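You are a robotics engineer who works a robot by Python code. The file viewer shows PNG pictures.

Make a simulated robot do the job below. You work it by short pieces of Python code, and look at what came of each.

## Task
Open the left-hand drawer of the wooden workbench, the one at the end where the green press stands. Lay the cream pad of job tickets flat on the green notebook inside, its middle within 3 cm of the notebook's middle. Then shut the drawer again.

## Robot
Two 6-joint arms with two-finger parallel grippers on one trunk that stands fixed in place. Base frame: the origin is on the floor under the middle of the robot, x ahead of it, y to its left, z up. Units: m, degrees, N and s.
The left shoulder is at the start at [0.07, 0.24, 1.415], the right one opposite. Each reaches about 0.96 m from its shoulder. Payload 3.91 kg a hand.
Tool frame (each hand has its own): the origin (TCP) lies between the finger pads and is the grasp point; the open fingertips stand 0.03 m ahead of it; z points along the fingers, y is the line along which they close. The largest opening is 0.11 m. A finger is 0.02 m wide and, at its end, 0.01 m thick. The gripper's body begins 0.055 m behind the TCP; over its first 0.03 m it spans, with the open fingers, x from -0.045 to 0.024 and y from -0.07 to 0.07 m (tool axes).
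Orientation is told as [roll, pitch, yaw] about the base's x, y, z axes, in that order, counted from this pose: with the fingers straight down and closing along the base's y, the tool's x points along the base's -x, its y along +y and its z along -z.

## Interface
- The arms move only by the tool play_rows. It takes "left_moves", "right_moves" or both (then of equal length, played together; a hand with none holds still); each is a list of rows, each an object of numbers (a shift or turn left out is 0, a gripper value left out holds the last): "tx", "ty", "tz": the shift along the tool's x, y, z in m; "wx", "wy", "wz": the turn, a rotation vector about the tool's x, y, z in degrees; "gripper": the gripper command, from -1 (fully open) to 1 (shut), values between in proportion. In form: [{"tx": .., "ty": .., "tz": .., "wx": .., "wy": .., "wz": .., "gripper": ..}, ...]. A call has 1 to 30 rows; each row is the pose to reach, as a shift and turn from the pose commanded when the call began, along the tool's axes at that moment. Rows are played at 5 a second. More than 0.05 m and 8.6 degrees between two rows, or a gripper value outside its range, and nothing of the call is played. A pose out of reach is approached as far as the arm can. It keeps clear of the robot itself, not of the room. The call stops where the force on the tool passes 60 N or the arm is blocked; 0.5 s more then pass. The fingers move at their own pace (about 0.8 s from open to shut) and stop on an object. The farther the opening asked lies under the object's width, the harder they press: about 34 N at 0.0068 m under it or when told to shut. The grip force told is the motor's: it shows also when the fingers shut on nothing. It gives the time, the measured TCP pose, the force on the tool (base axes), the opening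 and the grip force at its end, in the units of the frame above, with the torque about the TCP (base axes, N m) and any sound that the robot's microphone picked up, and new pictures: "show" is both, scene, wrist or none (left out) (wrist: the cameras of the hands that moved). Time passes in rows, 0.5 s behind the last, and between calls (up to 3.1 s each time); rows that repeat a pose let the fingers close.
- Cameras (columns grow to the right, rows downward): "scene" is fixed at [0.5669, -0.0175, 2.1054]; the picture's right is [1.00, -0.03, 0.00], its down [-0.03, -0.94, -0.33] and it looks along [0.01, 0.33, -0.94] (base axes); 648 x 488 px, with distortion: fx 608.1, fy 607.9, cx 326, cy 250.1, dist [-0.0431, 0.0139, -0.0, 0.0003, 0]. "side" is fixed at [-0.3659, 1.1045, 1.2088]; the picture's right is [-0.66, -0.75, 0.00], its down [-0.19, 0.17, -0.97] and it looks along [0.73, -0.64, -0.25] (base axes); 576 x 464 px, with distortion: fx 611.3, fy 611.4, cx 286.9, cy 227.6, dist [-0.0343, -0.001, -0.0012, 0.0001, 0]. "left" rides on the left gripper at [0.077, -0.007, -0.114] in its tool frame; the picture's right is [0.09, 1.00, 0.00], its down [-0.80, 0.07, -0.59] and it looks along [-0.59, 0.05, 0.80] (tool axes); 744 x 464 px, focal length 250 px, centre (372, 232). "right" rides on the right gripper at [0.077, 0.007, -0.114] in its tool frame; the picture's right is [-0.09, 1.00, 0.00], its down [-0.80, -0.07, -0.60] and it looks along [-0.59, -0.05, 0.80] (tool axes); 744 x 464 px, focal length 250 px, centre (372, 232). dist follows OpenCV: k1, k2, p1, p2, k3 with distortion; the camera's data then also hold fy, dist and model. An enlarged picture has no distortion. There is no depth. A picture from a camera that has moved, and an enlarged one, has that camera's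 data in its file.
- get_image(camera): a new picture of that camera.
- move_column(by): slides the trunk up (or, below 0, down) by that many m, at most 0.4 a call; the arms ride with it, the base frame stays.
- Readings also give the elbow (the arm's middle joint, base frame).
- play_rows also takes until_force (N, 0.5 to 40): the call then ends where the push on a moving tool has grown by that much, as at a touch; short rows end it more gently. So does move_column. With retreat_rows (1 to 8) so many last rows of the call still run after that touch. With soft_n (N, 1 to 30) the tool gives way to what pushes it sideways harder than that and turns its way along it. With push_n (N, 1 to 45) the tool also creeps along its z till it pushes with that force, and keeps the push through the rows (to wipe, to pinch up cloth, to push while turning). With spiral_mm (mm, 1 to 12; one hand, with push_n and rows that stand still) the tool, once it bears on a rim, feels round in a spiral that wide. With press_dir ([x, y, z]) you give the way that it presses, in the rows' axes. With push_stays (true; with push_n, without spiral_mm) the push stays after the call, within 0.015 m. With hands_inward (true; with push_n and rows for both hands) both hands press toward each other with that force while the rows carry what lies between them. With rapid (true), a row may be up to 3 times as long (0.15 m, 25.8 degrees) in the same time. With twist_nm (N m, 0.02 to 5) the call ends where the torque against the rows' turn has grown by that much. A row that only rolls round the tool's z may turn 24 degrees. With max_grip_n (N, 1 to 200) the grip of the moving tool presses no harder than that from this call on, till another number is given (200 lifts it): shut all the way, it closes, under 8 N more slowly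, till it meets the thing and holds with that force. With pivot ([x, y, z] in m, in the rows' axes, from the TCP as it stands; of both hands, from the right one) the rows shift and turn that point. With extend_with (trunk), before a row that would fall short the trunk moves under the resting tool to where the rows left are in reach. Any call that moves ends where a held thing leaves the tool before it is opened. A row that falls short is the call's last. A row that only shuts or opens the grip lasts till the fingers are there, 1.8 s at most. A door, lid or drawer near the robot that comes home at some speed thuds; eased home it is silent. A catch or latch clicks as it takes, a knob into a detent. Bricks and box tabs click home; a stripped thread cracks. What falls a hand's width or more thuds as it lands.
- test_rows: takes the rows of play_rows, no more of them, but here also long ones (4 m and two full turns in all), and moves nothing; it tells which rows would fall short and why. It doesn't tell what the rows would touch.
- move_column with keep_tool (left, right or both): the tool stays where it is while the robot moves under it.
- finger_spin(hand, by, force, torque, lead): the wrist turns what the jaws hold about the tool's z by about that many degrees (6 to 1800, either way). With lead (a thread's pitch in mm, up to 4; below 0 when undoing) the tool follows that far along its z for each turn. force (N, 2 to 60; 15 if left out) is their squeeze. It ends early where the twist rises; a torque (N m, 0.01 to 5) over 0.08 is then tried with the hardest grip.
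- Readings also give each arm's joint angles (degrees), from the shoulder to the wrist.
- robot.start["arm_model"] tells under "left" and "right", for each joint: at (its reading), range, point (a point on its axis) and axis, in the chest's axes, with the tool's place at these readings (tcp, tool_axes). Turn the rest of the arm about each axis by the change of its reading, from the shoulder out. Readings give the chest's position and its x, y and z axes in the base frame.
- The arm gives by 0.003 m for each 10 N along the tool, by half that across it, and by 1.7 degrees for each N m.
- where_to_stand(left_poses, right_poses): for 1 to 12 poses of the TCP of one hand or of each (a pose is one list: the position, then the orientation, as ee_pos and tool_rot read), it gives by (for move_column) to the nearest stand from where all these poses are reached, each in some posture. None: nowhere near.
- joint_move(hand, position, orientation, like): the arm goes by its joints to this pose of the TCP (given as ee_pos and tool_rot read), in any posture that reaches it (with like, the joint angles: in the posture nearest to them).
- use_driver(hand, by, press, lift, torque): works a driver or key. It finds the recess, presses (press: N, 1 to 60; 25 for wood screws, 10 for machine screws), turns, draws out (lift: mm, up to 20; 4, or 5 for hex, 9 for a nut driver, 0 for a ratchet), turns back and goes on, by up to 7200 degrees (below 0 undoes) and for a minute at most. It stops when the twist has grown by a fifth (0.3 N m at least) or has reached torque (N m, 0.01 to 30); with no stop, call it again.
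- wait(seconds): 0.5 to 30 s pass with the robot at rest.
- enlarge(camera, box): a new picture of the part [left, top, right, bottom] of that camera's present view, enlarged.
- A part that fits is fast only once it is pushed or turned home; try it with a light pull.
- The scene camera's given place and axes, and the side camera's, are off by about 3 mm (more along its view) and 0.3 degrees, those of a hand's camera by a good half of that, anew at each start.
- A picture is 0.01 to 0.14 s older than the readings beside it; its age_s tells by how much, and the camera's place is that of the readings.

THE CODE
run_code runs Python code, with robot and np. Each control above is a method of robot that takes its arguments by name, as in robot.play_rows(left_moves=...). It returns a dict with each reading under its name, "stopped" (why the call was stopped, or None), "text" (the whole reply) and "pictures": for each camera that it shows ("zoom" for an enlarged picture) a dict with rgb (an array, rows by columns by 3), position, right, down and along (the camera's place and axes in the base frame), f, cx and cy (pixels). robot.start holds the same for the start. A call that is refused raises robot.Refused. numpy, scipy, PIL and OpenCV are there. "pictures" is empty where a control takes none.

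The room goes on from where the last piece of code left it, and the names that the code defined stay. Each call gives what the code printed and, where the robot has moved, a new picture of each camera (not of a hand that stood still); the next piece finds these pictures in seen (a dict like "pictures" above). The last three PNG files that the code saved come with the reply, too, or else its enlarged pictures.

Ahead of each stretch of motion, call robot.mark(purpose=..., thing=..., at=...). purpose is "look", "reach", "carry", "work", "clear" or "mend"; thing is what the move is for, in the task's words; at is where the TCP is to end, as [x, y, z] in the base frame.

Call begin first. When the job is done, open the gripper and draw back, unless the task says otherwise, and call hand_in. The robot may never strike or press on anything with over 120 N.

Request:
begin()

```text
The code runs in /workdir/runs/start0.
t: 0.0
left_ee_pos: [0.4317, 0.5168, 1.1858]
left_tool_rot: [-0.1, 0.2, 0.0]
left_ft_force: [0.6, 0.7, -0.3]
left_wrist_torque: [0.01, -0.01, 0.01]
left_width: 0.11
left_grasp_force: 0.0
left_joint angles: [2.5, 79.2, 0.0, 114.4, 81.1, -96.6, 24.1]
left_elbow: [0.0935, 0.6447, 1.3404]
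right_ee_pos: [0.7248, -0.2379, 1.1025]
right_tool_rot: [-0.1, 0.0, 0.0]
right_ft_force: [0.2, 0.0, -0.8]
right_wrist_torque: [0.0, -0.04, -0.01]
right_width: 0.11
right_grasp_force: 0.1
right_joint angles: [48.0, 0.1, 0.0, 67.7, 0.1, -115.5, 0.0]
right_elbow: [0.3857, -0.2398, 1.1579]
trunk travel left (down, up): [-0.91, 0.03]
chest position: [0.0031, 0.0019, 1.4144]
chest axes: [[1.0, 0.0, -0.003], [0.0, 1.0, -0.0015], [0.003, 0.0015, 1.0]]
at 0 s; pictures: scene, right, left, side
```

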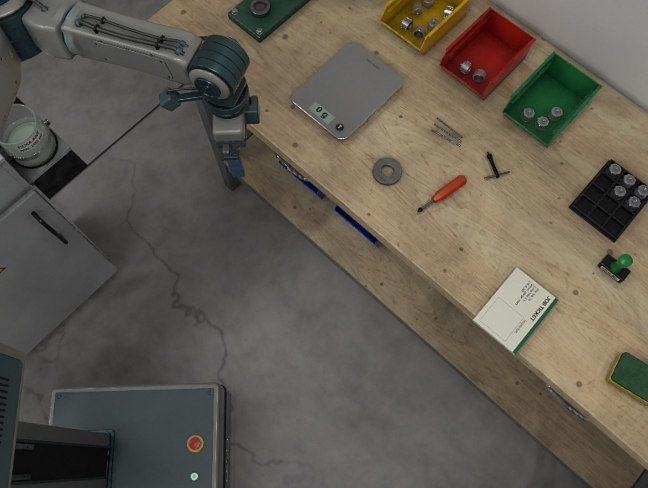

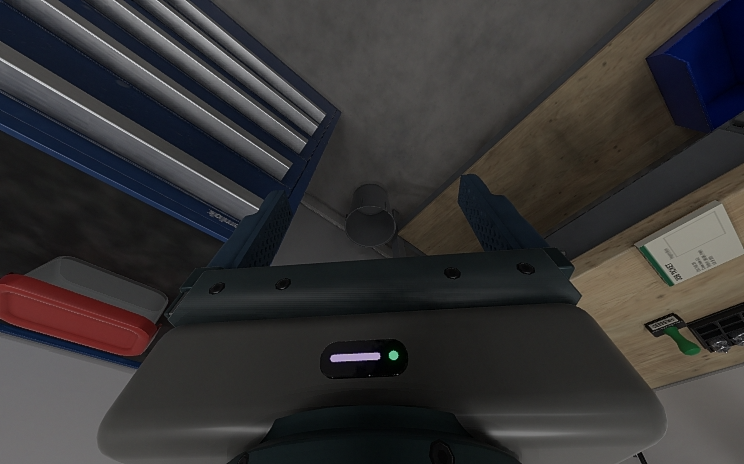

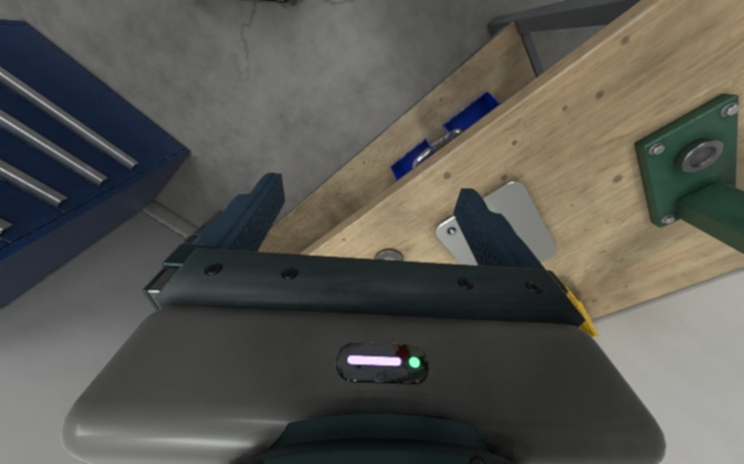

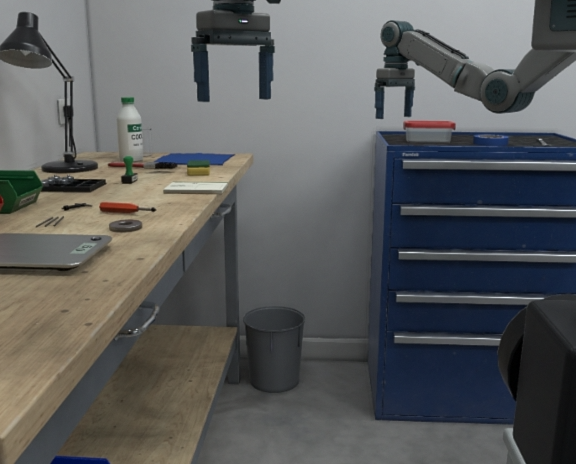

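```python
import pprint
s=robot.start
print(s.keys())
pprint.pprint(s['arm_model'])
for k,v in s['pictures'].items():
    print(k,{a:b for a,b in v.items() if a!='rgb'})
z1=robot.enlarge(camera='scene',box=[450,250,590,370])
z2=robot.enlarge(camera='scene',box=[240,120,380,240])
z3=robot.enlarge(camera='side',box=[80,270,200,370])
print({a:b for a,b in z1['pictures']['zoom'].items() if a!='rgb'})
print(z1['text'])
```

```text
dict_keys(['stopped', 'text', 't', 'left_ee_pos', 'left_tool_rot', 'left_ft_force', 'left_wrist_torque', 'left_width', 'left_grasp_force', 'left_joint angles', 'left_elbow', 'right_ee_pos', 'right_tool_rot', 'right_ft_force', 'right_wrist_torque', 'right_width', 'right_grasp_force', 'right_joint angles', 'right_elbow', 'trunk travel left (down, up)', 'chest position', 'chest axes', 'pictures', 'arm_model'])
{'left': {'at': [2.47, 79.17, 0.0, 114.39, 81.06, -96.64, 24.09],
          'axis': [[0.0, -1.0, -0.0015],
                   [0.9989, -0.0001, 0.0461],
                   [0.0, 0.0, 0.0],
                   [0.0452, -0.1865, -0.9814],
                   [-0.9062, 0.4057, -0.1189],
                   [-0.4082, -0.9129, -0.0036],
                   [-0.0045, -0.002, 1.0]],
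          'point': [[0.0658, 0.1637, 0.0011],
                    [0.0658, 0.2379, 0.0012],
                    [0.0669, 0.3587, -0.0217],
                    [0.0893, 0.6407, -0.0742],
                    [0.2021, 0.6119, -0.0635],
                    [0.424, 0.5126, -0.0344],
                    [0.4242, 0.5127, -0.0894]],
          'range': [[-66.0, 170.0],
                    [-23.0, 147.0],
                    [0.0, 0.0],
                    [2.0, 144.0],
                    [-164.0, 164.0],
                    [-115.0, 115.0],
                    [-172.0, 172.0]],
          'slides': [False, False, False, False, False, False, False],
          'tcp': [0.4248, 0.5129, -0.2244],
          'tool_axes': [[-1.0, 0.0, -0.0045],
                        [0.0, 1.0, 0.002],
                        [0.0045, 0.002, -1.0]]},
 'right': {'at': [48.01, 0.06, 0.0, 67.74, 0.08, -115.54, 0.02],
           'axis': [[0.0, -1.0, -0.0015],
                    [-0.6668, 0.0011, -0.7453],
                    [0.0, 0.0, 0.0],
                    [-0.0008, -1.0, -0.0008],
                    [0.8994, -0.0011, 0.4372],
                    [-0.0002, -1.0, -0.0021],
                    [0.0067, 0.0021, -1.0]],
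           'point': [[0.0658, -0.1679, 0.0006],
                     [0.0658, -0.2421, 0.0005],
                     [0.1575, -0.2421, -0.0815],
                     [0.3847, -0.2422, -0.2579],
                     [0.497, -0.2423, -0.2256],
                     [0.7172, -0.2425, -0.1185],
                     [0.7176, -0.2424, -0.1735]],
           'range': [[-66.0, 170.0],
                     [-23.0, 147.0],
                     [0.0, 0.0],
                     [2.0, 144.0],
                     [-164.0, 164.0],
                     [-115.0, 115.0],
                     [-172.0, 172.0]],
           'slides': [False, False, False, False, False, False, False],
           'tcp': [0.7185, -0.2422, -0.3085],
           'tool_axes': [[-1.0, 0.0005, -0.0067],
                         [0.0005, 1.0, 0.0021],
                         [0.0067, 0.0021, -1.0]]}}
scene {'position': array([ 0.5669, -0.0175,  2.1054]), 'right': array([ 0.9995, -0.0326,  0.    ]), 'down': array([-0.0308, -0.943 , -0.3313]), 'along': array([ 0.0108,  0.3311, -0.9435]), 'f': 608.1, 'cx': 326.0, 'cy': 250.1, 'fy': 607.9, 'dist': array([-0.0431,  0.0139, -0.    ,  0.0003,  0.    ]), 'model': 'radial', 'age_s': 0.033}
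right {'position': array([ 0.6476, -0.2314,  1.2172]), 'right': array([ 0.0884,  0.9961, -0.0011]), 'down': array([ 0.8009, -0.0704,  0.5947]), 'along': array([ 0.5923, -0.0534, -0.804 ]), 'f': 250.0, 'cx': 372.0, 'cy': 232.0, 'age_s': 0.038}
left {'position': array([0.3543, 0.5102, 1.2995]), 'right': array([-0.0882,  0.9961, -0.0014]), 'down': array([0.8019, 0.0717, 0.5931]), 'along': array([ 0.5908,  0.0512, -0.8051]), 'f': 250.0, 'cx': 372.0, 'cy': 232.0, 'age_s': 0.036}
side {'position': array([-0.3659,  1.1045,  1.2088]), 'right': array([-0.6568, -0.754 ,  0.    ]), 'down': array([-0.1921,  0.1673, -0.967 ]), 'along': array([ 0.7292, -0.6352, -0.2547]), 'f': 611.3, 'cx': 286.9, 'cy': 227.6, 'fy': 611.4, 'dist': array([-0.0343, -0.001 , -0.0012,  0.0001,  0.    ]), 'model': 'radial', 'age_s': 0.034}
{'position': array([ 0.5669, -0.0175,  2.1054]), 'right': array([ 0.9995, -0.0326,  0.    ]), 'down': array([-0.0308, -0.943 , -0.3313]), 'along': array([ 0.0108,  0.3311, -0.9435]), 'f': 2447.4, 'cx': -462.0, 'cy': 0.2, 'age_s': 0.033}
4.02 times; it has an f, cx and cy of its own
at 0 s; pictures: 002_zoom.png, 003_zoom.png, 004_zoom.png
```

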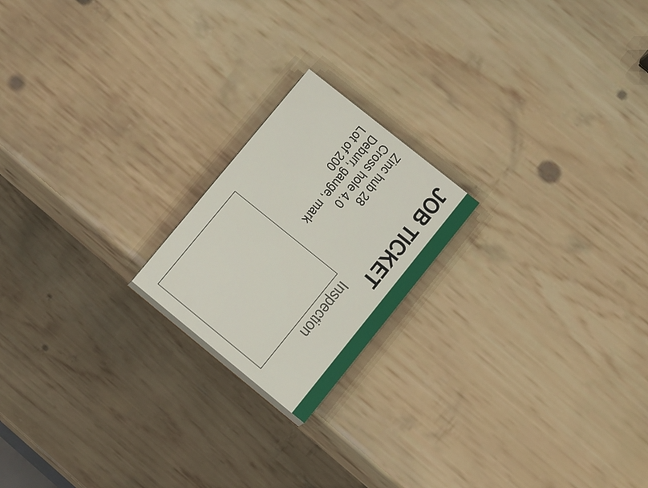

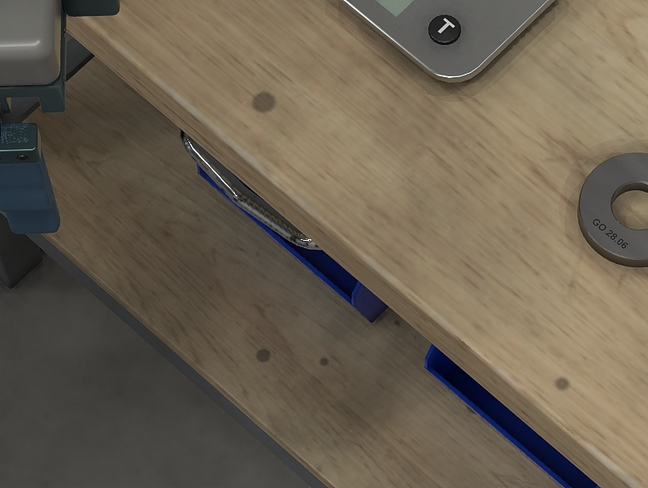

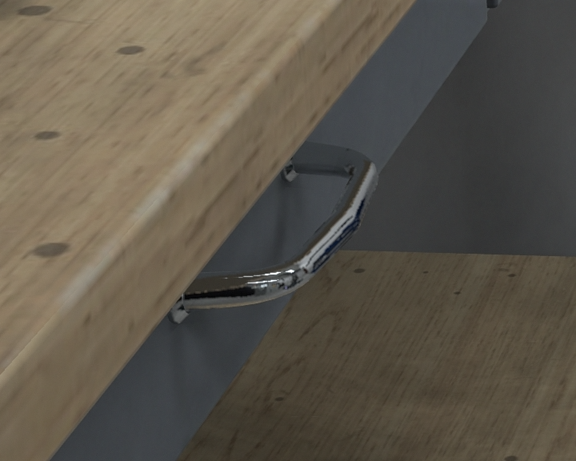

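```python
import cv2
from PIL import Image
from scipy.spatial.transform import Rotation as Rot
def ray(c,u,v):
    if 'dist' in c and c['dist'] is not None:
        K=np.array([[c['f'],0,c['cx']],[0,c.get('fy',c['f']),c['cy']],[0,0,1]])
        x,y=cv2.undistortPoints(np.array([[[u,v]]],float),K,np.array(c['dist'],float))[0,0]
    else:
        x=(u-c['cx'])/c['f']; y=(v-c['cy'])/c['f']
    d=np.array(c['along'])+x*np.array(c['right'])+y*np.array(c['down'])
    return np.array(c['position'],float),d/np.linalg.norm(d)
def onz(c,u,v,z):
    p,d=ray(c,u,v); return p+d*(z-p[2])/d[2]
def tri(*obs):
    A=np.zeros((3,3));b=np.zeros(3);R=[]
    for c,u,v in obs:
        p,d=ray(c,u,v);M=np.eye(3)-np.outer(d,d);A+=M;b+=M@p;R.append((p,M))
    X=np.linalg.solve(A,b)
    return X,[round(float(np.linalg.norm(M@(X-p))),4) for p,M in R]
def proj(c,X):
    d=np.array(X)-c['position']
    x=d@c['right']/(d@c['along']);y=d@c['down']/(d@c['along'])
    if 'dist' in c:
        k1,k2,p1,p2,k3=c['dist'];r2=x*x+y*y;f=1+k1*r2+k2*r2*r2+k3*r2**3
        x,y=x*f+2*p1*x*y+p2*(r2+2*x*x),y*f+p1*(r2+2*y*y)+2*p2*x*y
    return np.array([c['f']*x+c['cx'],c.get('fy',c['f'])*y+c['cy']])
np.set_printoptions(precision=4,suppress=True)
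Zpad=z1['pictures']['zoom'];Zh=z2['pictures']['zoom'];Zhs=z3['pictures']['zoom']
Zpads=robot.enlarge(camera='side',box=[150,150,250,230])['pictures']['zoom']
Zpadr=robot.enlarge(camera='right',box=[600,180,744,300])['pictures']['zoom']
Zhl=robot.enlarge(camera='left',box=[380,90,510,190])['pictures']['zoom']
S0=robot.start['pictures']
```

```text
at 0 s; pictures: 005_zoom.png, 006_zoom.png, 007_zoom.png
```

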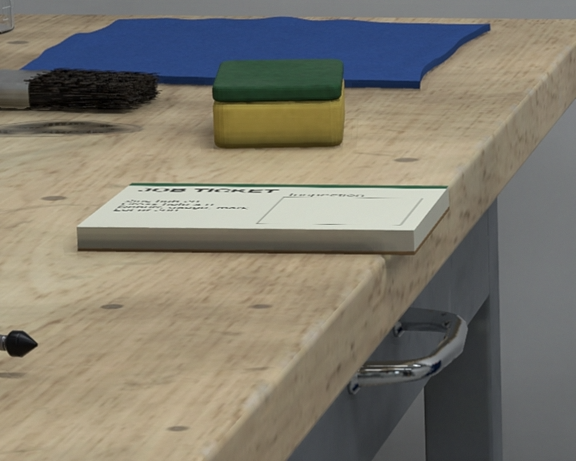

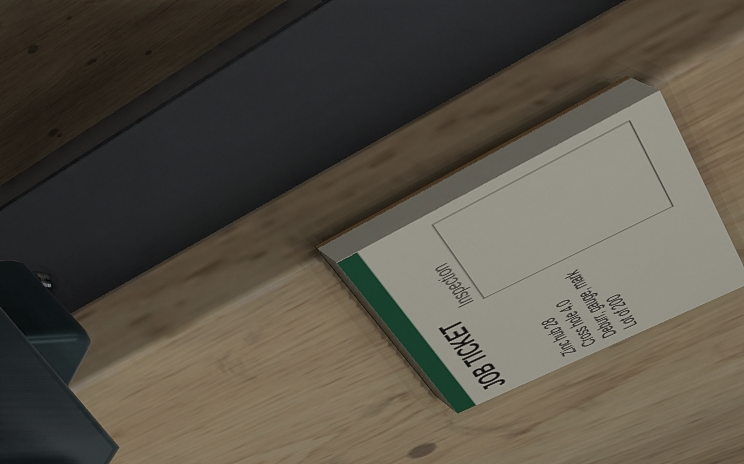

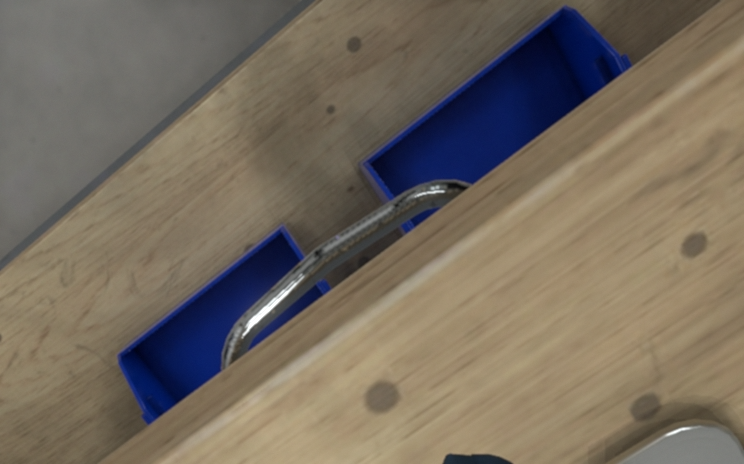

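```python
A=tri((Zpad,134,283),(Zpads,414,231),(Zpadr,660,91));print('A',A)
Ab=tri((Zpad,128,286),(Zpads,414,253),(Zpadr,632,77));print('Ab',Ab)
B=tri((Zpad,309,69),(Zpads,78,227));print('B',B)
C=tri((Zpad,480,203),(Zpads,131,183),(Zpadr,458,413));print('C',C)
D=tri((Zpad,305,422),(Zpads,448,186),(Zpadr,337,263));print('D',D)
for p,q in ((A,B),(B,C),(C,D),(D,A)):
    d=q[0]-p[0];print(np.linalg.norm(d),np.degrees(np.arctan2(d[1],d[0])))
# knots
print('knot',tri((Zh,263,102),(Zhl,693,244)))
print('knot2',tri((Zh,561,384),(Zhl,381,397)))
for n,z in (('a',Zh),('b',Zhl),('c',Zhs)):
    Image.fromarray(z['rgb']).resize((z['rgb'].shape[1]*2,z['rgb'].shape[0]*2),Image.LANCZOS).save(f'{n}.png')
```

```text
A (array([0.8697, 0.2434, 0.9107]), [0.0022, 0.0004, 0.0023])
Ab (array([0.8692, 0.2439, 0.901 ]), [0.0019, 0.0006, 0.0022])
B (array([0.973 , 0.3501, 0.9119]), [0.0012, 0.0012])
C (array([1.0479, 0.2782, 0.9109]), [0.0023, 0.0009, 0.0026])
D (array([0.9453, 0.1713, 0.9109]), [0.002, 0.0008, 0.0022])
0.14857560225475133 45.941443867233666
0.103847670016152 -43.83040510790204
0.14816425964947466 -133.82386671782555
0.10445268394638291 136.39227666622597
knot (array([0.5072, 0.8267, 0.6774]), [0.0392, 0.0392])
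knot2 (array([0.7407, 0.7992, 0.3016]), [0.0626, 0.0626])
at 0 s; pictures: a.png, b.png, c.png
```

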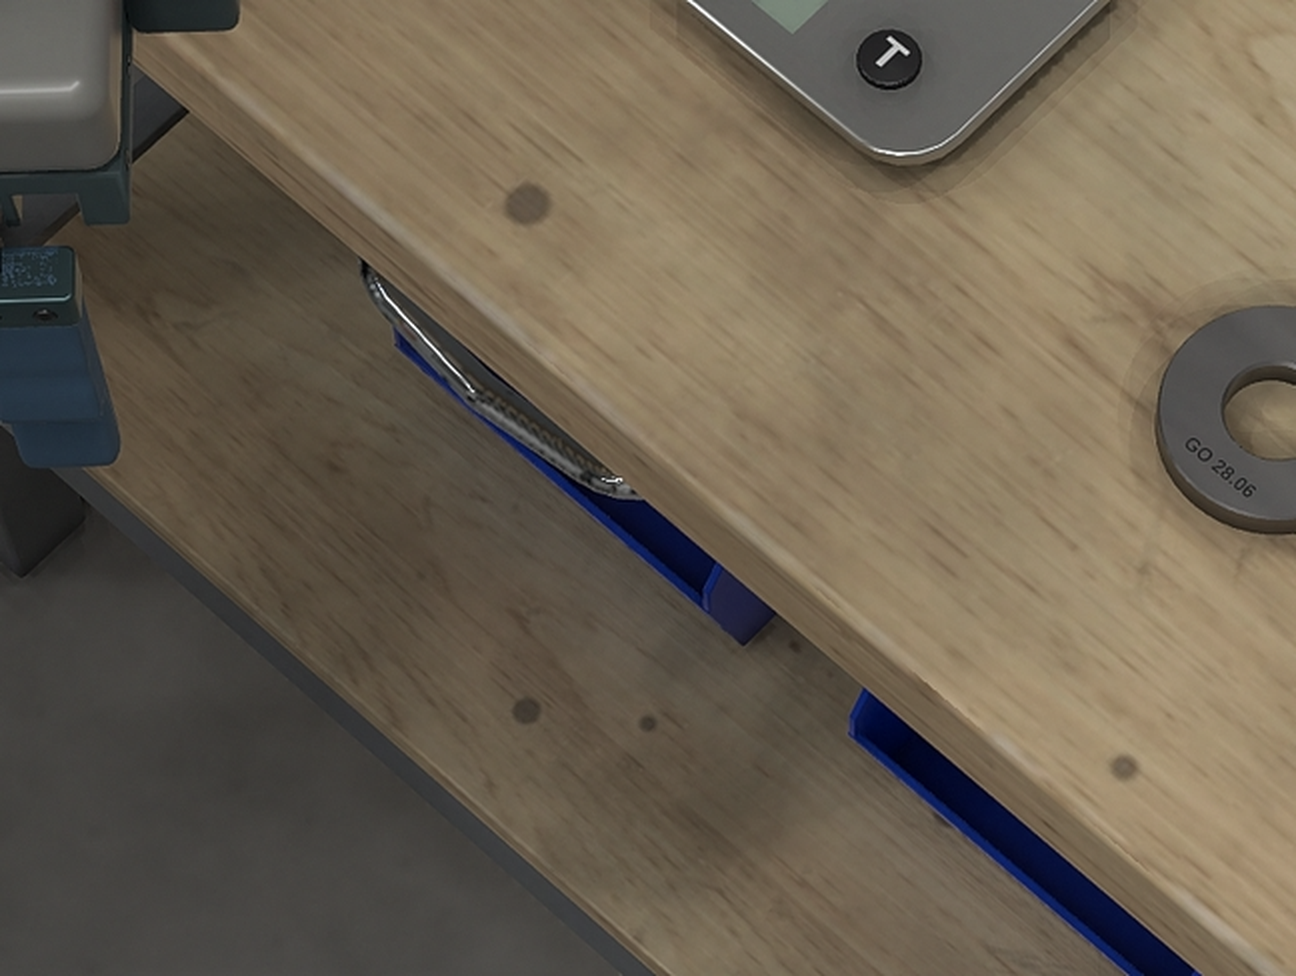

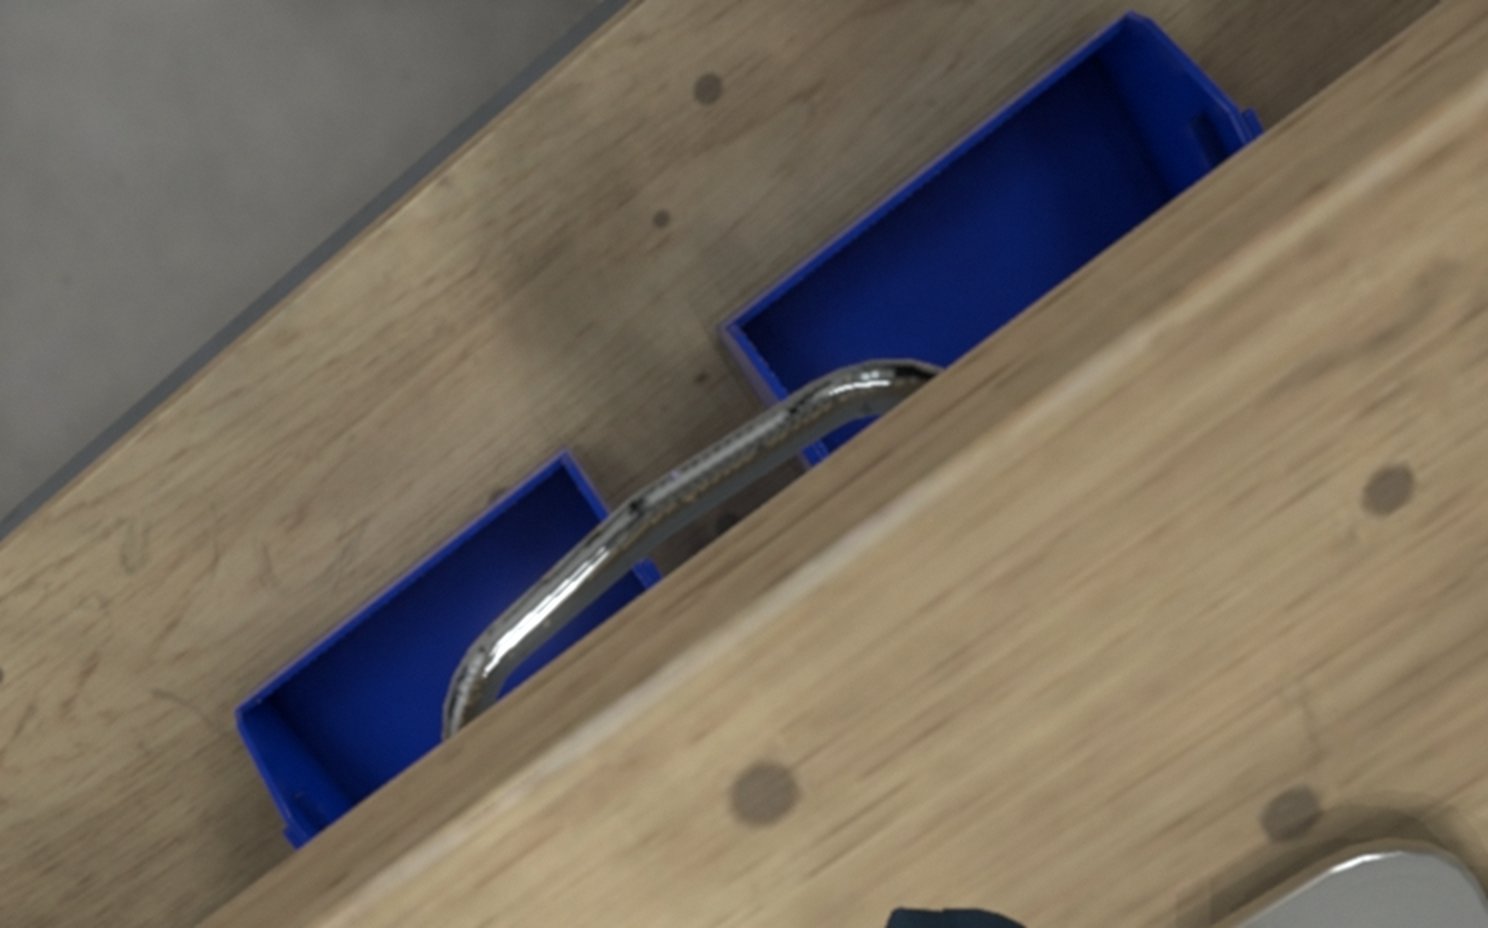

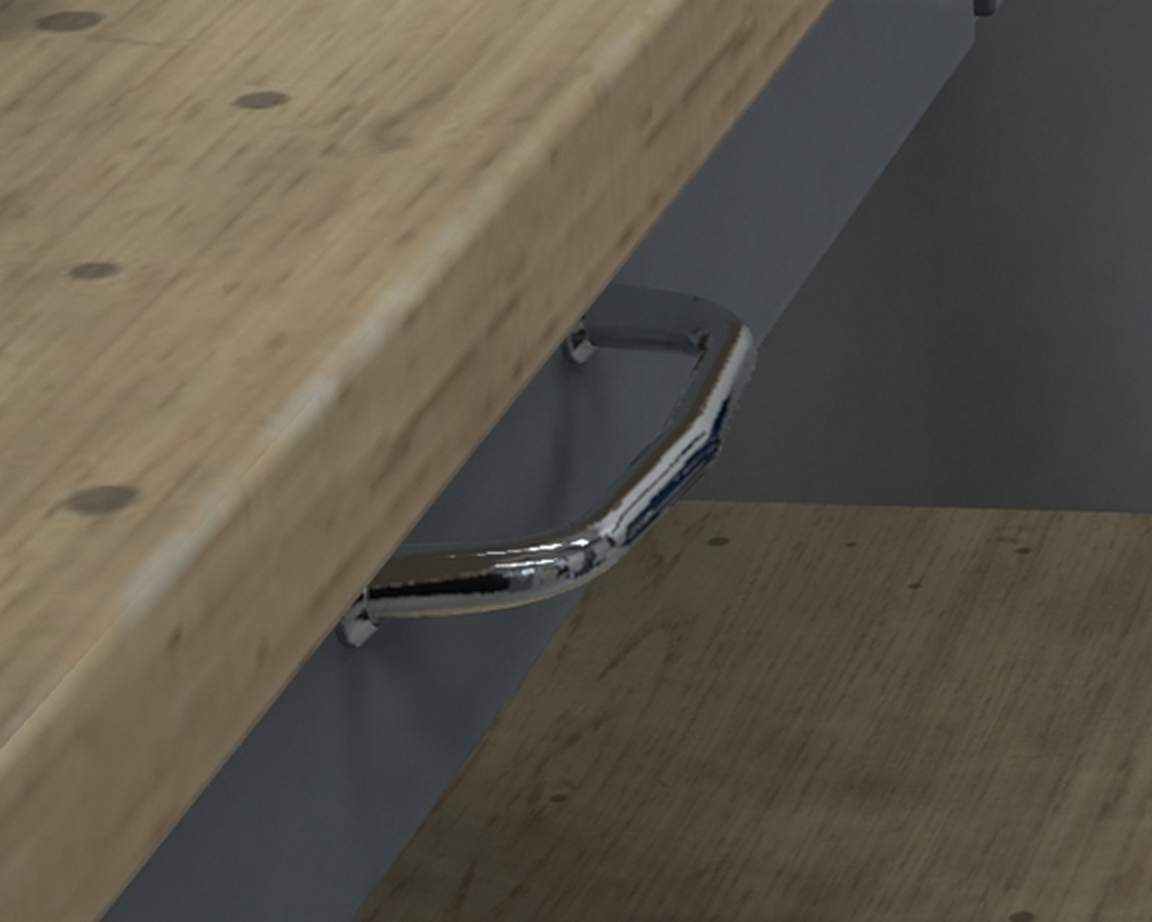

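```python
print('knot',tri((Zh,263,102),(Zhl,381,397),(Zhs,51,249)))
H=tri((Zh,238,200),(Zhl,323,260),(Zhs,348,219));print('apex',H)
print(tri((Zh,238,200),(Zhl,323,260)),tri((Zh,238,200),(Zhs,348,219)),tri((Zhl,323,260),(Zhs,348,219)))
# bench edge (highlight on the rounding)
E=[onz(Zh,150,80,0.899),onz(Zh,260,168,0.899),onz(Zh,505,374,0.899),onz(Zh,620,470,0.899),onz(Zpad,20,172,0.899),onz(Zpad,370,462,0.899)]
for e in E: print(e)
E2=[onz(Zhl,200,435,0.899),onz(Zhl,430,265,0.899),onz(Zhl,740,47,0.899)]
for e in E2: print(e)
E3=[onz(Zhs,70,297,0.899),onz(Zhs,160,195,0.899),onz(Zhs,300,35,0.899),onz(Zpads,310,325,0.899),onz(Zpads,535,85,0.899)]
for e in E3: print(e)
for EE in (E,E2,E3):
    P=np.array(EE)[:,:2];u,s,vt=np.linalg.svd(P-P.mean(0));print(np.degrees(np.arctan2(vt[0,1],vt[0,0])))
```

```text
knot (array([0.5429, 0.7144, 0.7971]), [0.0276, 0.0305, 0.0272])
apex (array([0.4998, 0.6478, 0.8007]), [0.0005, 0.0016, 0.0013])
(array([0.4992, 0.6466, 0.8023]), [0.0009, 0.0009]) (array([0.4999, 0.6486, 0.801 ]), [0.0005, 0.0005]) (array([0.5001, 0.6475, 0.8004]), [0.0014, 0.0014])
[0.4568 0.6737 0.899 ]
[0.517  0.6172 0.899 ]
[0.6451 0.4908 0.899 ]
[0.7027 0.4344 0.899 ]
[0.8233 0.3051 0.899 ]
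[0.9803 0.1529 0.899 ]
[0.5386 0.5888 0.899 ]
[0.469  0.6564 0.899 ]
[0.3951 0.7322 0.899 ]
[0.2943 0.8385 0.899 ]
[0.343  0.7901 0.899 ]
[0.4403 0.6939 0.899 ]
[0.7897 0.3506 0.899 ]
[ 1.2242 -0.09    0.899 ]
-45.04389680289014
135.00471475706436
-44.915167106818146
at 0 s; pictures: none, as the robot has not moved
```

```python
U=np.array([1,-1,0])/2**.5; N=np.array([1,1,0])/2**.5; Z=np.array([0,0,1.])
def b2w(u,n,z): return u*U+n*N+z*Z
def w2b(p): return np.array([p@U,p@N,p[2]])
Zc=robot.enlarge(camera='scene',box=[0,60,300,380])['pictures']['zoom']
Zs2=robot.enlarge(camera='side',box=[0,180,300,464])['pictures']['zoom']
Zl2=robot.enlarge(camera='left',box=[330,0,744,260])['pictures']['zoom']
```

```text
at 0 s; pictures: 008_zoom.png, 009_zoom.png, 010_zoom.png
```

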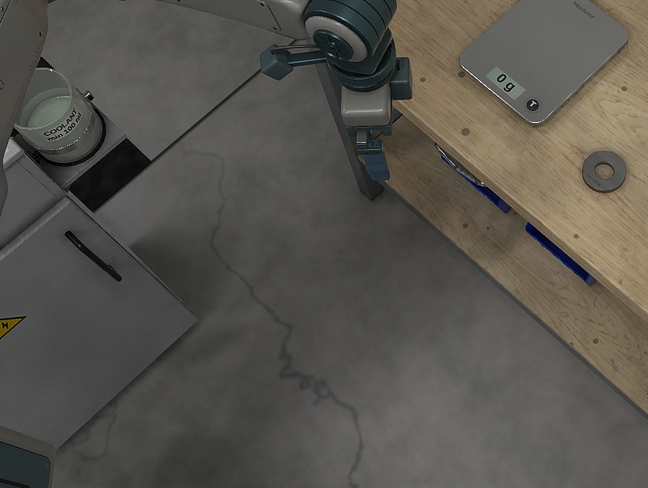

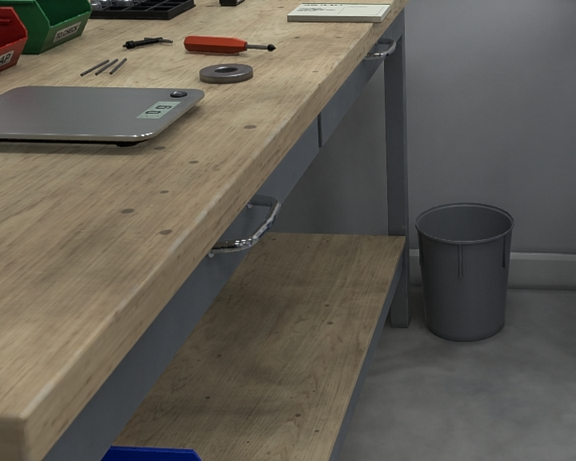

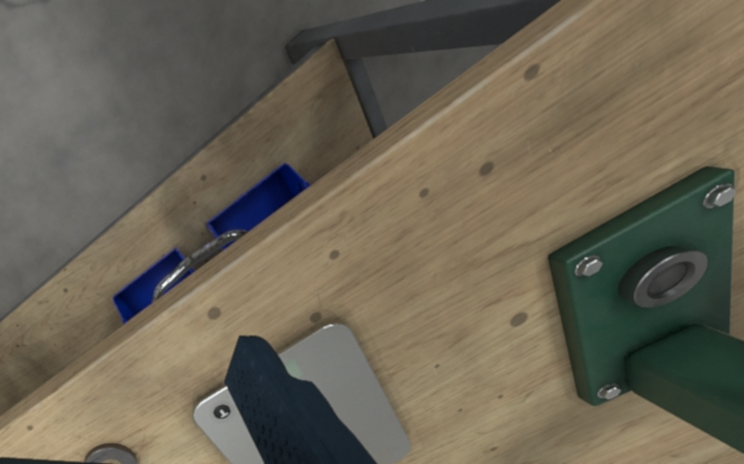

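```python
def onn(c,u,v,n):
    p,d=ray(c,u,v); return p+d*(n-p@N)/(d@N)
print('feet',w2b(onz(Zhs,178,298,0.801)),w2b(onz(Zhs,290,160,0.801)))
print('apex',w2b(H[0]))
for nn in (0.85,0.86):
    print('gap bottom',w2b(onn(Zs2,319,147,nn)),'bottom edge',w2b(onn(Zs2,200,310,nn)),w2b(onn(Zhs,180,460,nn)),w2b(onn(Zhs,487,20,nn)))
print('top underside',w2b(onn(Zhs,50,460,0.797)),w2b(onn(Zhs,415,0,0.797)))
print('left corner',w2b(onz(Zs2,22,418,0.9)))
print('right handle', w2b(onz(Zpads,452,345,0.801)))
# cabinet
for p in ((197,320),(60,447)):
    print('cab floor',onz(Zc,*p,0.0), onz(Zc,*p,0.1))
for z in (0.7,0.8,0.9):
    print(z,onz(Zc,68,197,z),onz(Zc,150,160,z),onz(Zc,45,100,z+.1))
print('base corner',onz(S0['scene'],225,385,0.25),onz(S0['scene'],225,385,0.35))
R0=np.diag([-1.,1,-1])
def rpy2R(r): return Rot.from_euler('xyz',r,degrees=True).as_matrix()@R0
def R2rpy(R): return Rot.from_matrix(R@R0.T).as_euler('xyz',degrees=True)
def mkR(zt,yt):
    zt=np.array(zt,float);zt/=np.linalg.norm(zt);yt=np.array(yt,float);yt-=zt*(yt@zt);yt/=np.linalg.norm(yt)
    return np.column_stack([np.cross(yt,zt),yt,zt])
def pose(p,R): return [float(x) for x in p]+[float(x) for x in R2rpy(R)]
for t in (0,20,30,40,50,60,70):
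    R=mkR(N*np.sin(np.radians(t))-Z*np.cos(np.radians(t)),-U)
    for ng in (0.81,0.86):
        tip=b2w(0.4937,ng,0.902+0.01*np.sin(np.radians(t)))
        p=tip-0.03*R[:,2]
        r=robot.where_to_stand(left_poses=[pose(p,R)])
        print(t,ng,r['text'])
```

```text
feet [-0.1758  0.8518  0.801 ] [-0.0498  0.8512  0.801 ]
apex [-0.1046  0.8114  0.8007]
gap bottom [0.2664 0.85   0.7556] bottom edge [-0.2189  0.85    0.758 ] [-0.1903  0.85    0.7473] [0.2632 0.85   0.7499]
gap bottom [0.3062 0.86   0.7417] bottom edge [-0.1938  0.86    0.7443] [-0.1644  0.86    0.7333] [0.303  0.86   0.7359]
top underside [-0.4152  0.797   0.8683] [-0.0558  0.797   0.8696]
left corner [-0.5999  0.7999  0.9   ]
right handle [0.6968 0.8143 0.801 ]
cab floor [-0.1723  0.6686  0.    ] [-0.1372  0.636   0.1   ]
cab floor [-0.4628  0.3713  0.    ] [-0.4139  0.3528  0.1   ]
0.7 [-0.1625  0.6663  0.7   ] [-0.0307  0.7319  0.7   ] [-0.1705  0.794   0.8   ]
0.8 [-0.1106  0.6177  0.8   ] [0.0118 0.6786 0.8   ] [-0.114   0.7318  0.9   ]
0.9 [-0.0587  0.569   0.9   ] [0.0544 0.6253 0.9   ] [-0.0575  0.6697  1.    ]
base corner [0.2702 0.2133 0.25  ] [0.2862 0.2009 0.35  ]
0 0.81 by: None
0 0.86 by: None
20 0.81 by: None
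20 0.86 by: None
30 0.81 by: None
30 0.86 by: None
40 0.81 by: None
40 0.86 by: None
50 0.81 by: None
50 0.86 by: None
60 0.81 by: None
60 0.86 by: None
70 0.81 by: -0.4
70 0.86 by: None
at 0 s; pictures: scene, side
```

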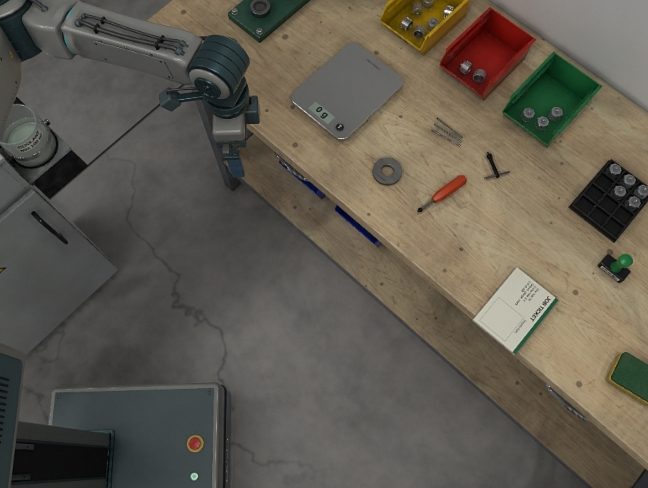

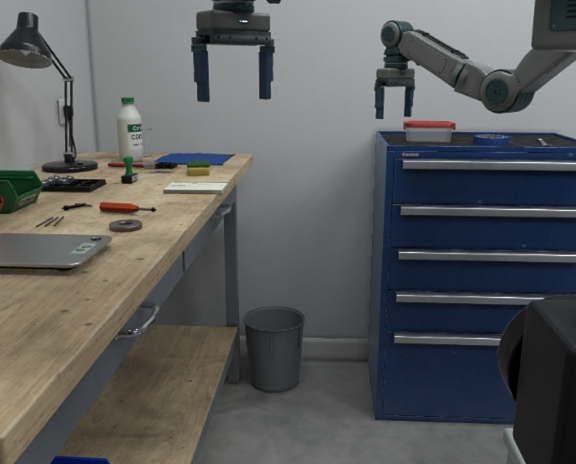

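```python
from scipy.optimize import least_squares
AM=robot.start['arm_model']
CH0=np.array(robot.start['chest position']);CA0=np.array(robot.start['chest axes']).T
def fk(hand,q,dz=0.0,pts=False):
    m=AM[hand];T=np.eye(4);P=[]
    for i in range(7):
        a=np.array(m['axis'][i]);p=np.array(m['point'][i])
        P.append(T[:3,:3]@p+T[:3,3])
        if np.linalg.norm(a)<.5: continue
        R=Rot.from_rotvec(a/np.linalg.norm(a)*np.radians(q[i]-m['at'][i])).as_matrix()
        Ti=np.eye(4);Ti[:3,:3]=R;Ti[:3,3]=p-R@p;T=T@Ti
    pos=T[:3,:3]@np.array(m['tcp'])+T[:3,3];R=T[:3,:3]@np.array(m['tool_axes']).T
    c=CH0+dz*Z
    if pts: return [CA0@p+c for p in P]+[CA0@pos+c]
    return CA0@pos+c,CA0@R
for h in ('left','right'):
    p,R=fk(h,robot.start[h+'_joint angles']);print(p,R2rpy(R),robot.start[h+'_ee_pos'])
    P=fk(h,robot.start[h+'_joint angles'],pts=True);print(np.array(P))
    print(np.linalg.norm(P[3]-P[1]),np.linalg.norm(P[5]-P[3]),np.linalg.norm(P[7]-P[5]))
    for e in (2,5,10,20,30):
        q=list(robot.start[h+'_joint angles']);q[3]=e;P=fk(h,q,pts=True);print(e,np.linalg.norm(P[5]-P[1]))
IDX=[0,1,3,4,5,6]
def ik(hand,p,R,q0,dz=0.0):
    rg=np.array(AM[hand]['range'])[IDX]
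    def full(x):
        q=np.zeros(7);q[IDX]=x;return q
    def f(x):
        pp,RR=fk(hand,full(x),dz)
        return np.r_[pp-p,0.2*Rot.from_matrix(RR@R.T).as_rotvec()]
    x0=np.clip(np.array(q0,float)[IDX],rg[:,0]+.01,rg[:,1]-.01)
    r=least_squares(f,x0,bounds=(rg[:,0],rg[:,1]),x_scale=50,xtol=1e-10,ftol=1e-12,gtol=1e-12,max_nfev=60)
    return full(r.x),float(np.linalg.norm(r.fun))
```

```text
[0.4274 0.5144 1.1883] [ 0.0064 -0.1381 -0.0032] [0.4317, 0.5168, 1.1858]
[[0.0689 0.1656 1.4151]
 [0.0689 0.2398 1.415 ]
 [0.0699 0.3606 1.392 ]
 [0.0922 0.6425 1.3392]
 [0.205  0.6137 1.3496]
 [0.427  0.5144 1.3783]
 [0.4271 0.5144 1.3233]
 [0.4274 0.5144 1.1883]]
0.41047018040597794 0.3605806659153681 0.19000298979613114
2 0.7705864582521433
5 0.7710221536774562
10 0.7705789853361936
20 0.7653142886140992
30 0.7542502718600612
[ 0.7207 -0.2412  1.1038] [ 0.0256 -0.202  -0.0297] [0.7248, -0.2379, 1.1025]
[[ 0.0689 -0.166   1.4151]
 [ 0.0689 -0.2402  1.4151]
 [ 0.1603 -0.2404  1.3328]
 [ 0.387  -0.241   1.1557]
 [ 0.4994 -0.2411  1.1875]
 [ 0.72   -0.2412  1.2938]
 [ 0.7202 -0.2412  1.2388]
 [ 0.7207 -0.2412  1.1038]]
0.410450295894157 0.3605411366891475 0.19000575292797398
2 0.7705292424140087
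5 0.7709636317664009
10 0.7705183750839717
20 0.7652498548657282
30 0.7541825240812038
at 0 s; pictures: none, as the robot has not moved
```

```python
qL=np.array(robot.start['left_joint angles'])
rng=np.random.default_rng(0)
def allik(hand,p,R,dz,n=25):
    rg=np.array(AM[hand]['range']);out=[]
    for i in range(n):
        q0=rng.uniform(rg[:,0],rg[:,1]+1e-9)
        q,e=ik(hand,p,R,q0,dz)
        if e<1e-3 and not any(np.abs(q-o).max()<2 for o in out): out.append(q)
    return out
for dz in (0,-0.2):
  for sy in (1,-1):
    for d in (0,0.3):
        R=mkR(N,sy*Z);p=b2w(-0.108,0.812-d,0.801)
        for q in allik('left',p,R,dz,10):
            P=fk('left',q,dz,True)
            print(dz,sy,d,np.round(q),'elbow unz',w2b(P[3]))
print('blue cab',w2b(onz(S0['side'],375,420,0)),w2b(onz(S0['side'],520,424,0)))
for dist in (0.3,0.4,0.5,0.6):
    p,d=ray(S0['side'],498,360);p2,d2=ray(S0['side'],545,297);print(dist,w2b(p+d*dist),w2b(p2+d2*dist),proj(S0['scene'],p2+d2*dist))
for name,px in (('tool tip',(418,211)),('tool end',(465,178)),('ring',(387,170)),('Thandle',(497,172)),('stamp',(612,268)),('sponge',(610,378))):
    print(name,w2b(onz(S0['scene'],*px,0.905)))
```

```text
0 1 0 [   5.   23.    0.   41. -116.  -44.   65.] elbow unz [-0.2001  0.37    1.042 ]
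0 1 0 [   5.   23.    0.   41.   64.   44. -115.] elbow unz [-0.2002  0.37    1.042 ]
0 1 0.3 [ -29.    7.    0.   78. -116.  -56.   51.] elbow unz [-0.2844  0.1289  1.0493]
0 1 0.3 [ -29.    7.    0.   78.   64.   56. -129.] elbow unz [-0.2844  0.1289  1.0493]
0 -1 0 [   5.   23.    0.   41. -116.  -44. -115.] elbow unz [-0.1999  0.3701  1.042 ]
0 -1 0 [ 5. 23.  0. 41. 64. 44. 65.] elbow unz [-0.2     0.3701  1.042 ]
0 -1 0.3 [-29.   7.   0.  78.  64.  56.  51.] elbow unz [-0.2844  0.129   1.0493]
-0.2 1 0 [ -13.   39.    0.   89.  116.   46. -161.] elbow unz [-0.3408  0.3656  0.9014]
-0.2 1 0 [-13.  39.   0.  89. -64. -46.  19.] elbow unz [-0.3407  0.3655  0.9013]
-0.2 1 0.3 [-43.  15.   0. 119. -90. -54.  19.] elbow unz [-0.3769  0.1096  0.9132]
-0.2 -1 0 [-13.  39.   0.  89. 116.  46.  19.] elbow unz [-0.3408  0.3655  0.9013]
-0.2 -1 0 [ -13.   39.    0.   89.  -64.  -46. -161.] elbow unz [-0.3407  0.3655  0.9012]
-0.2 -1 0.3 [-43.  15.   0. 119.  90.  54.  19.] elbow unz [-0.377   0.1097  0.9132]
-0.2 -1 0.3 [ -43.   15.    0.  119.  -90.  -54. -161.] elbow unz [-0.3769  0.1096  0.9132]
blue cab [0.8885 0.3421 0.    ] [ 0.8922 -0.1649  0.    ]
0.3 [-0.7807  0.4434  1.0796] [-0.7748  0.4235  1.1085] [-85.5582  25.4803]
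0.4 [-0.6944  0.4172  1.0365] [-0.6865  0.3906  1.075 ] [-65.04    69.7817]
0.5 [-0.608   0.3909  0.9934] [-0.5982  0.3577  1.0416] [-44.4606 114.0942]
0.6 [-0.5217  0.3646  0.9503] [-0.5099  0.3248  1.0081] [-23.7973 158.4034]
tool tip [0.2082 0.8957 0.905 ]
tool end [0.2327 1.0262 0.905 ]
ring [0.0953 0.9238 0.905 ]
Thandle [0.2751 1.0862 0.905 ]
stamp [0.5881 1.0755 0.905 ]
sponge [0.7151 0.8833 0.905 ]
at 0 s; pictures: none, as the robot has not moved
```

```python
from scipy.spatial.transform import Slerp
from scipy.interpolate import CubicSpline
last=dict(robot.start)
def cur(h='left'): return np.array(last[h+'_ee_pos']),rpy2R(last[h+'_tool_rot'])
def gw(w): return float(np.clip(1-2*w/0.11,-1,1))
def torows(poses,base=None):
    p0,Rb=base if base is not None else cur()
    rows=[]
    for p,R,g in poses:
        t=Rb.T@(p-p0);w=Rot.from_matrix(Rb.T@R).as_rotvec(degrees=True)
        r=dict(tx=float(t[0]),ty=float(t[1]),tz=float(t[2]),wx=float(w[0]),wy=float(w[1]),wz=float(w[2]))
        if g is not None: r['gripper']=float(g)
        rows.append(r)
    return rows
def ease(s): return (1-np.cos(np.pi*s))/2
def bez(P,s):
    P=[np.array(p,float) for p in P]
    while len(P)>1: P=[a*(1-s)+b*s for a,b in zip(P[:-1],P[1:])]
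    return P[0]
def slerp(Ra,Rb,s): return Ra@Rot.from_rotvec(Rot.from_matrix(Ra.T@Rb).as_rotvec()*s).as_matrix()
def steps(poses,base=None):
    p0,Rb=base if base is not None else cur();d=[];a=[]
    for p,R,g in poses:
        d.append(np.linalg.norm(p-p0));a.append(np.degrees(Rot.from_matrix(Rb.T@R).magnitude()));p0,Rb=p,R
    return round(max(d),4),round(max(a),2)
def simq(poses,q=None,dz=None,every=2):
    q=np.array(last['left_joint angles']) if q is None else q
    dz=last['chest position'][2]-CH0[2] if dz is None else dz
    for i,(p,R,g) in enumerate(poses):
        q,e=ik('left',p,R,q,dz);P=fk('left',q,dz,True)
        if i%every==0 or i==len(poses)-1: print(i,np.round(q),'e%.4f'%e,'tcp',np.round(w2b(p),3),'wrist',np.round(w2b(P[5]),3),'elb',np.round(w2b(P[3]),3))
    return q
def show(r):
    global last
    last=r
    p,R=cur();print('stopped',r['stopped'],'t',r['t'],'unz',w2b(p),'rot',r['left_tool_rot'],'F',r['left_ft_force'],'T',r['left_wrist_torque'],'w',r['left_width'],'gf',r['left_grasp_force'],'q',r['left_joint angles'],'chest',r['chest position'])
RH=mkR(N,Z)
p0,Ra=cur();pre=b2w(-0.108,0.745,0.801)
n=24
path=[(bez([p0,b2w(-0.07,0.68,1.05),b2w(-0.108,0.66,0.81),pre],ease(i/n)),slerp(Ra,RH,ease(min(1,i/(n-1)))),gw(0.11-0.065*min(1,i/12))) for i in range(1,n+1)]
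print(steps(path));simq(path)
print(robot.test_rows(left_moves=torows(path))['text'])
```

```text
(np.float64(0.0321), np.float64(6.73))
0 [   5.   76.    0.  113.   78. -100.   23.] e0.0000 tcp [-0.06   0.671  1.184] wrist [-0.06   0.67   1.374] elb [-0.382  0.519  1.315]
2 [  3.  75.   0. 115.  74. -99.  22.] e0.0000 tcp [-0.061  0.672  1.17 ] wrist [-0.057  0.661  1.359] elb [-0.383  0.516  1.308]
4 [ -1.  72.   0. 117.  63. -98.  21.] e0.0000 tcp [-0.064  0.673  1.141] wrist [-0.052  0.642  1.328] elb [-0.384  0.507  1.288]
6 [ -6.  65.   0. 119.  46. -96.  17.] e0.0000 tcp [-0.069  0.674  1.097] wrist [-0.048  0.615  1.276] elb [-0.382  0.484  1.243]
8 [-11.  55.   0. 119.  23. -93.   9.] e0.0000 tcp [-0.075  0.675  1.04 ] wrist [-0.048  0.583  1.204] elb [-0.376  0.436  1.178]
10 [-16.  42.   0. 114.  -1. -82.   1.] e0.0000 tcp [-0.084  0.677  0.977] wrist [-0.052  0.553  1.117] elb [-0.362  0.367  1.118]
12 [-19.  32.   0. 105. -24. -65.   0.] e0.0000 tcp [-0.092  0.683  0.916] wrist [-0.062  0.53   1.026] elb [-0.34   0.307  1.08 ]
14 [-18.  26.   0.  92. -47. -51.  10.] e0.0000 tcp [-0.099  0.692  0.865] wrist [-0.075  0.52   0.942] elb [-0.314  0.277  1.058]
16 [-15.  23.   0.  79. -72. -44.  27.] e0.0000 tcp [-0.104  0.706  0.83 ] wrist [-0.088  0.522  0.876] elb [-0.288  0.274  1.044]
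18 [-11.  21.   0.  67. -93. -44.  43.] e0.0000 tcp [-0.107  0.722  0.811] wrist [-0.099  0.533  0.832] elb [-0.264  0.287  1.037]
20 [  -7.   21.    0.   59. -105.  -46.   53.] e0.0000 tcp [-0.108  0.736  0.803] wrist [-0.106  0.546  0.808] elb [-0.247  0.302  1.033]
22 [  -6.   21.    0.   56. -109.  -46.   56.] e0.0000 tcp [-0.108  0.744  0.801] wrist [-0.108  0.554  0.801] elb [-0.239  0.311  1.033]
23 [  -6.   21.    0.   56. -109.  -46.   57.] e0.0000 tcp [-0.108  0.745  0.801] wrist [-0.108  0.555  0.801] elb [-0.238  0.312  1.033]
every row is in reach
at 0 s; pictures: scene, side
```

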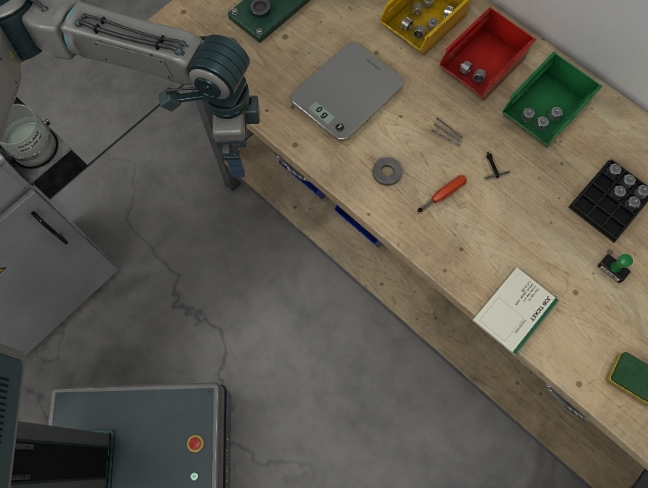

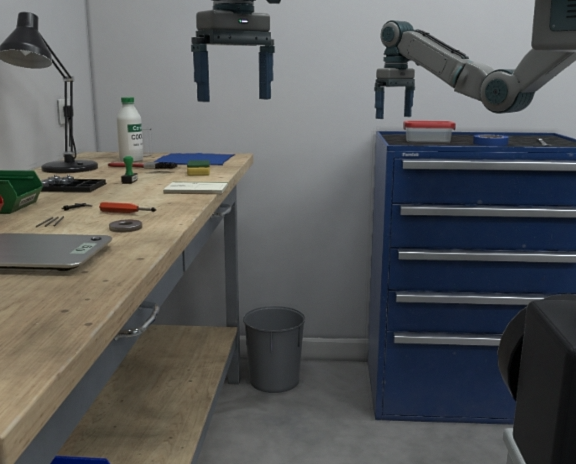

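```python
robot.mark(purpose='reach',thing='handle of the left-hand drawer',at=[float(x) for x in b2w(-0.106,0.807,0.801)])
r=robot.play_rows(left_moves=torows(path));show(r)
```

```text
stopped None t 6.0 unz [-0.1078  0.743   0.8034] rot [89.8, 0.0, -45.1] F [0.0, 0.2, -0.1] T [0.0, 0.0, -0.02] w 0.0448 gf 0.0 q [-6.8, 21.5, 0.0, 57.5, -108.0, -46.2, 55.4] chest [0.0035, 0.002, 1.4146]
at 6 s; pictures: scene, left, side
```

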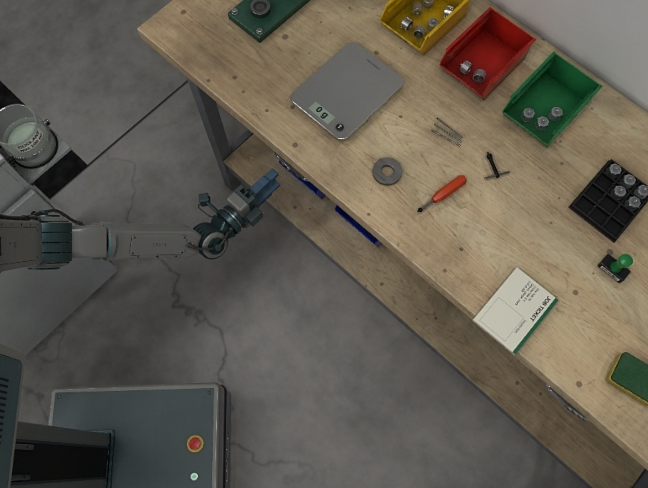

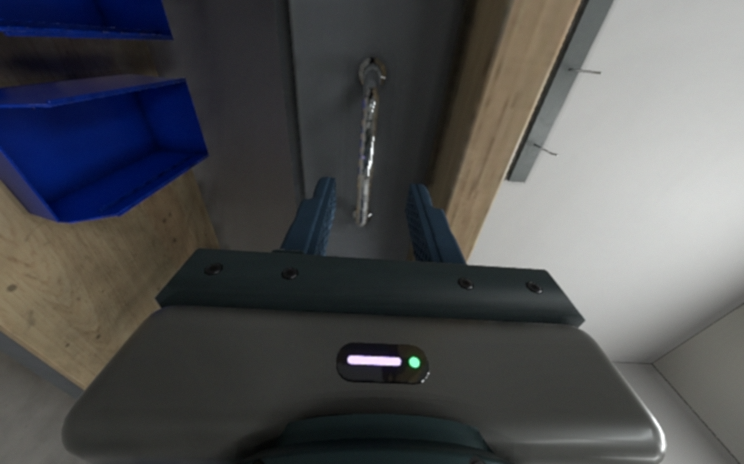

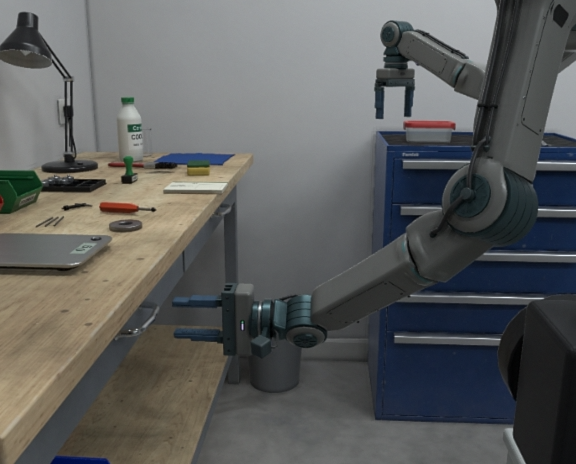

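```python
L=seen['left']
print(L['position'],proj(L,H[0]))
print('near foot',w2b(onn(L,373,73,0.851)),'far foot',w2b(onn(L,362,215,0.851)))
print('drawer bottom',w2b(onn(L,293,60,0.851)),w2b(onn(L,302,180,0.851)))
print('top edges',w2b(onn(L,515,10,0.797)),w2b(onn(L,578,10,0.797)))
zz=robot.enlarge(camera='left',box=[260,30,500,250])
print({k:v for k,v in zz.items() if k not in('pictures',)})
```

```text
[0.3133 0.5763 0.797 ] [368.479  176.1024]
near foot [-0.1698  0.851   0.7983] far foot [-0.0427  0.851   0.7983]
drawer bottom [-0.1726  0.851   0.7392] [-0.0773  0.851   0.7384]
top edges [-0.2068  0.797   0.8668] [-0.2096  0.797   0.8983]
{'stopped': None, 'text': '2.11 times; it has an f, cx and cy of its own', '2.11 times; it has an f, cx and cy of its own': ''}
at 6 s; pictures: 030_zoom.png
```

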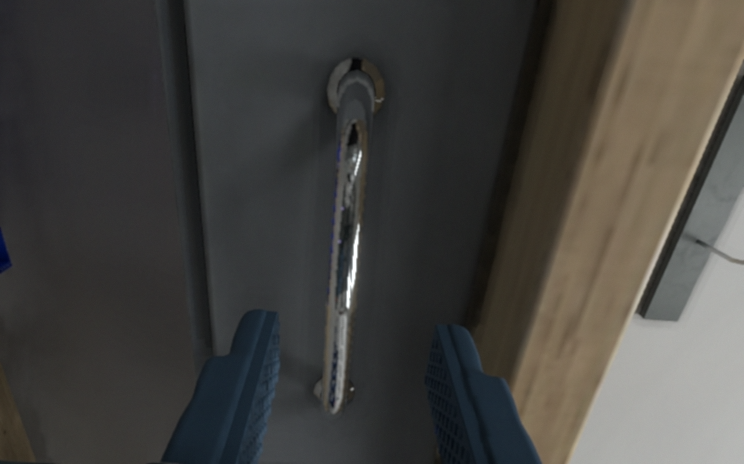

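```python
cmd=(pre,RH)
g0=gw(0.045);tgt=b2w(-0.106,0.809,0.799)
n=6
path=[(pre+(tgt-pre)*ease(i/n),RH,g0) for i in range(1,n+1)]+[(tgt,RH,1.0)]
r=robot.play_rows(left_moves=torows(path,cmd));show(r);cmd=(tgt,RH)
```

```text
stopped None t 9.3 unz [-0.1068  0.8071  0.7992] rot [89.9, 0.1, -45.2] F [-1.8, -1.3, -5.5] T [-0.13, -0.07, -0.24] w 0.0114 gf 33.7 q [3.1, 23.3, 0.0, 43.8, -115.0, -44.4, 63.7] chest [0.0056, 0.0021, 1.4154]
at 9 s; pictures: scene, left, side
```

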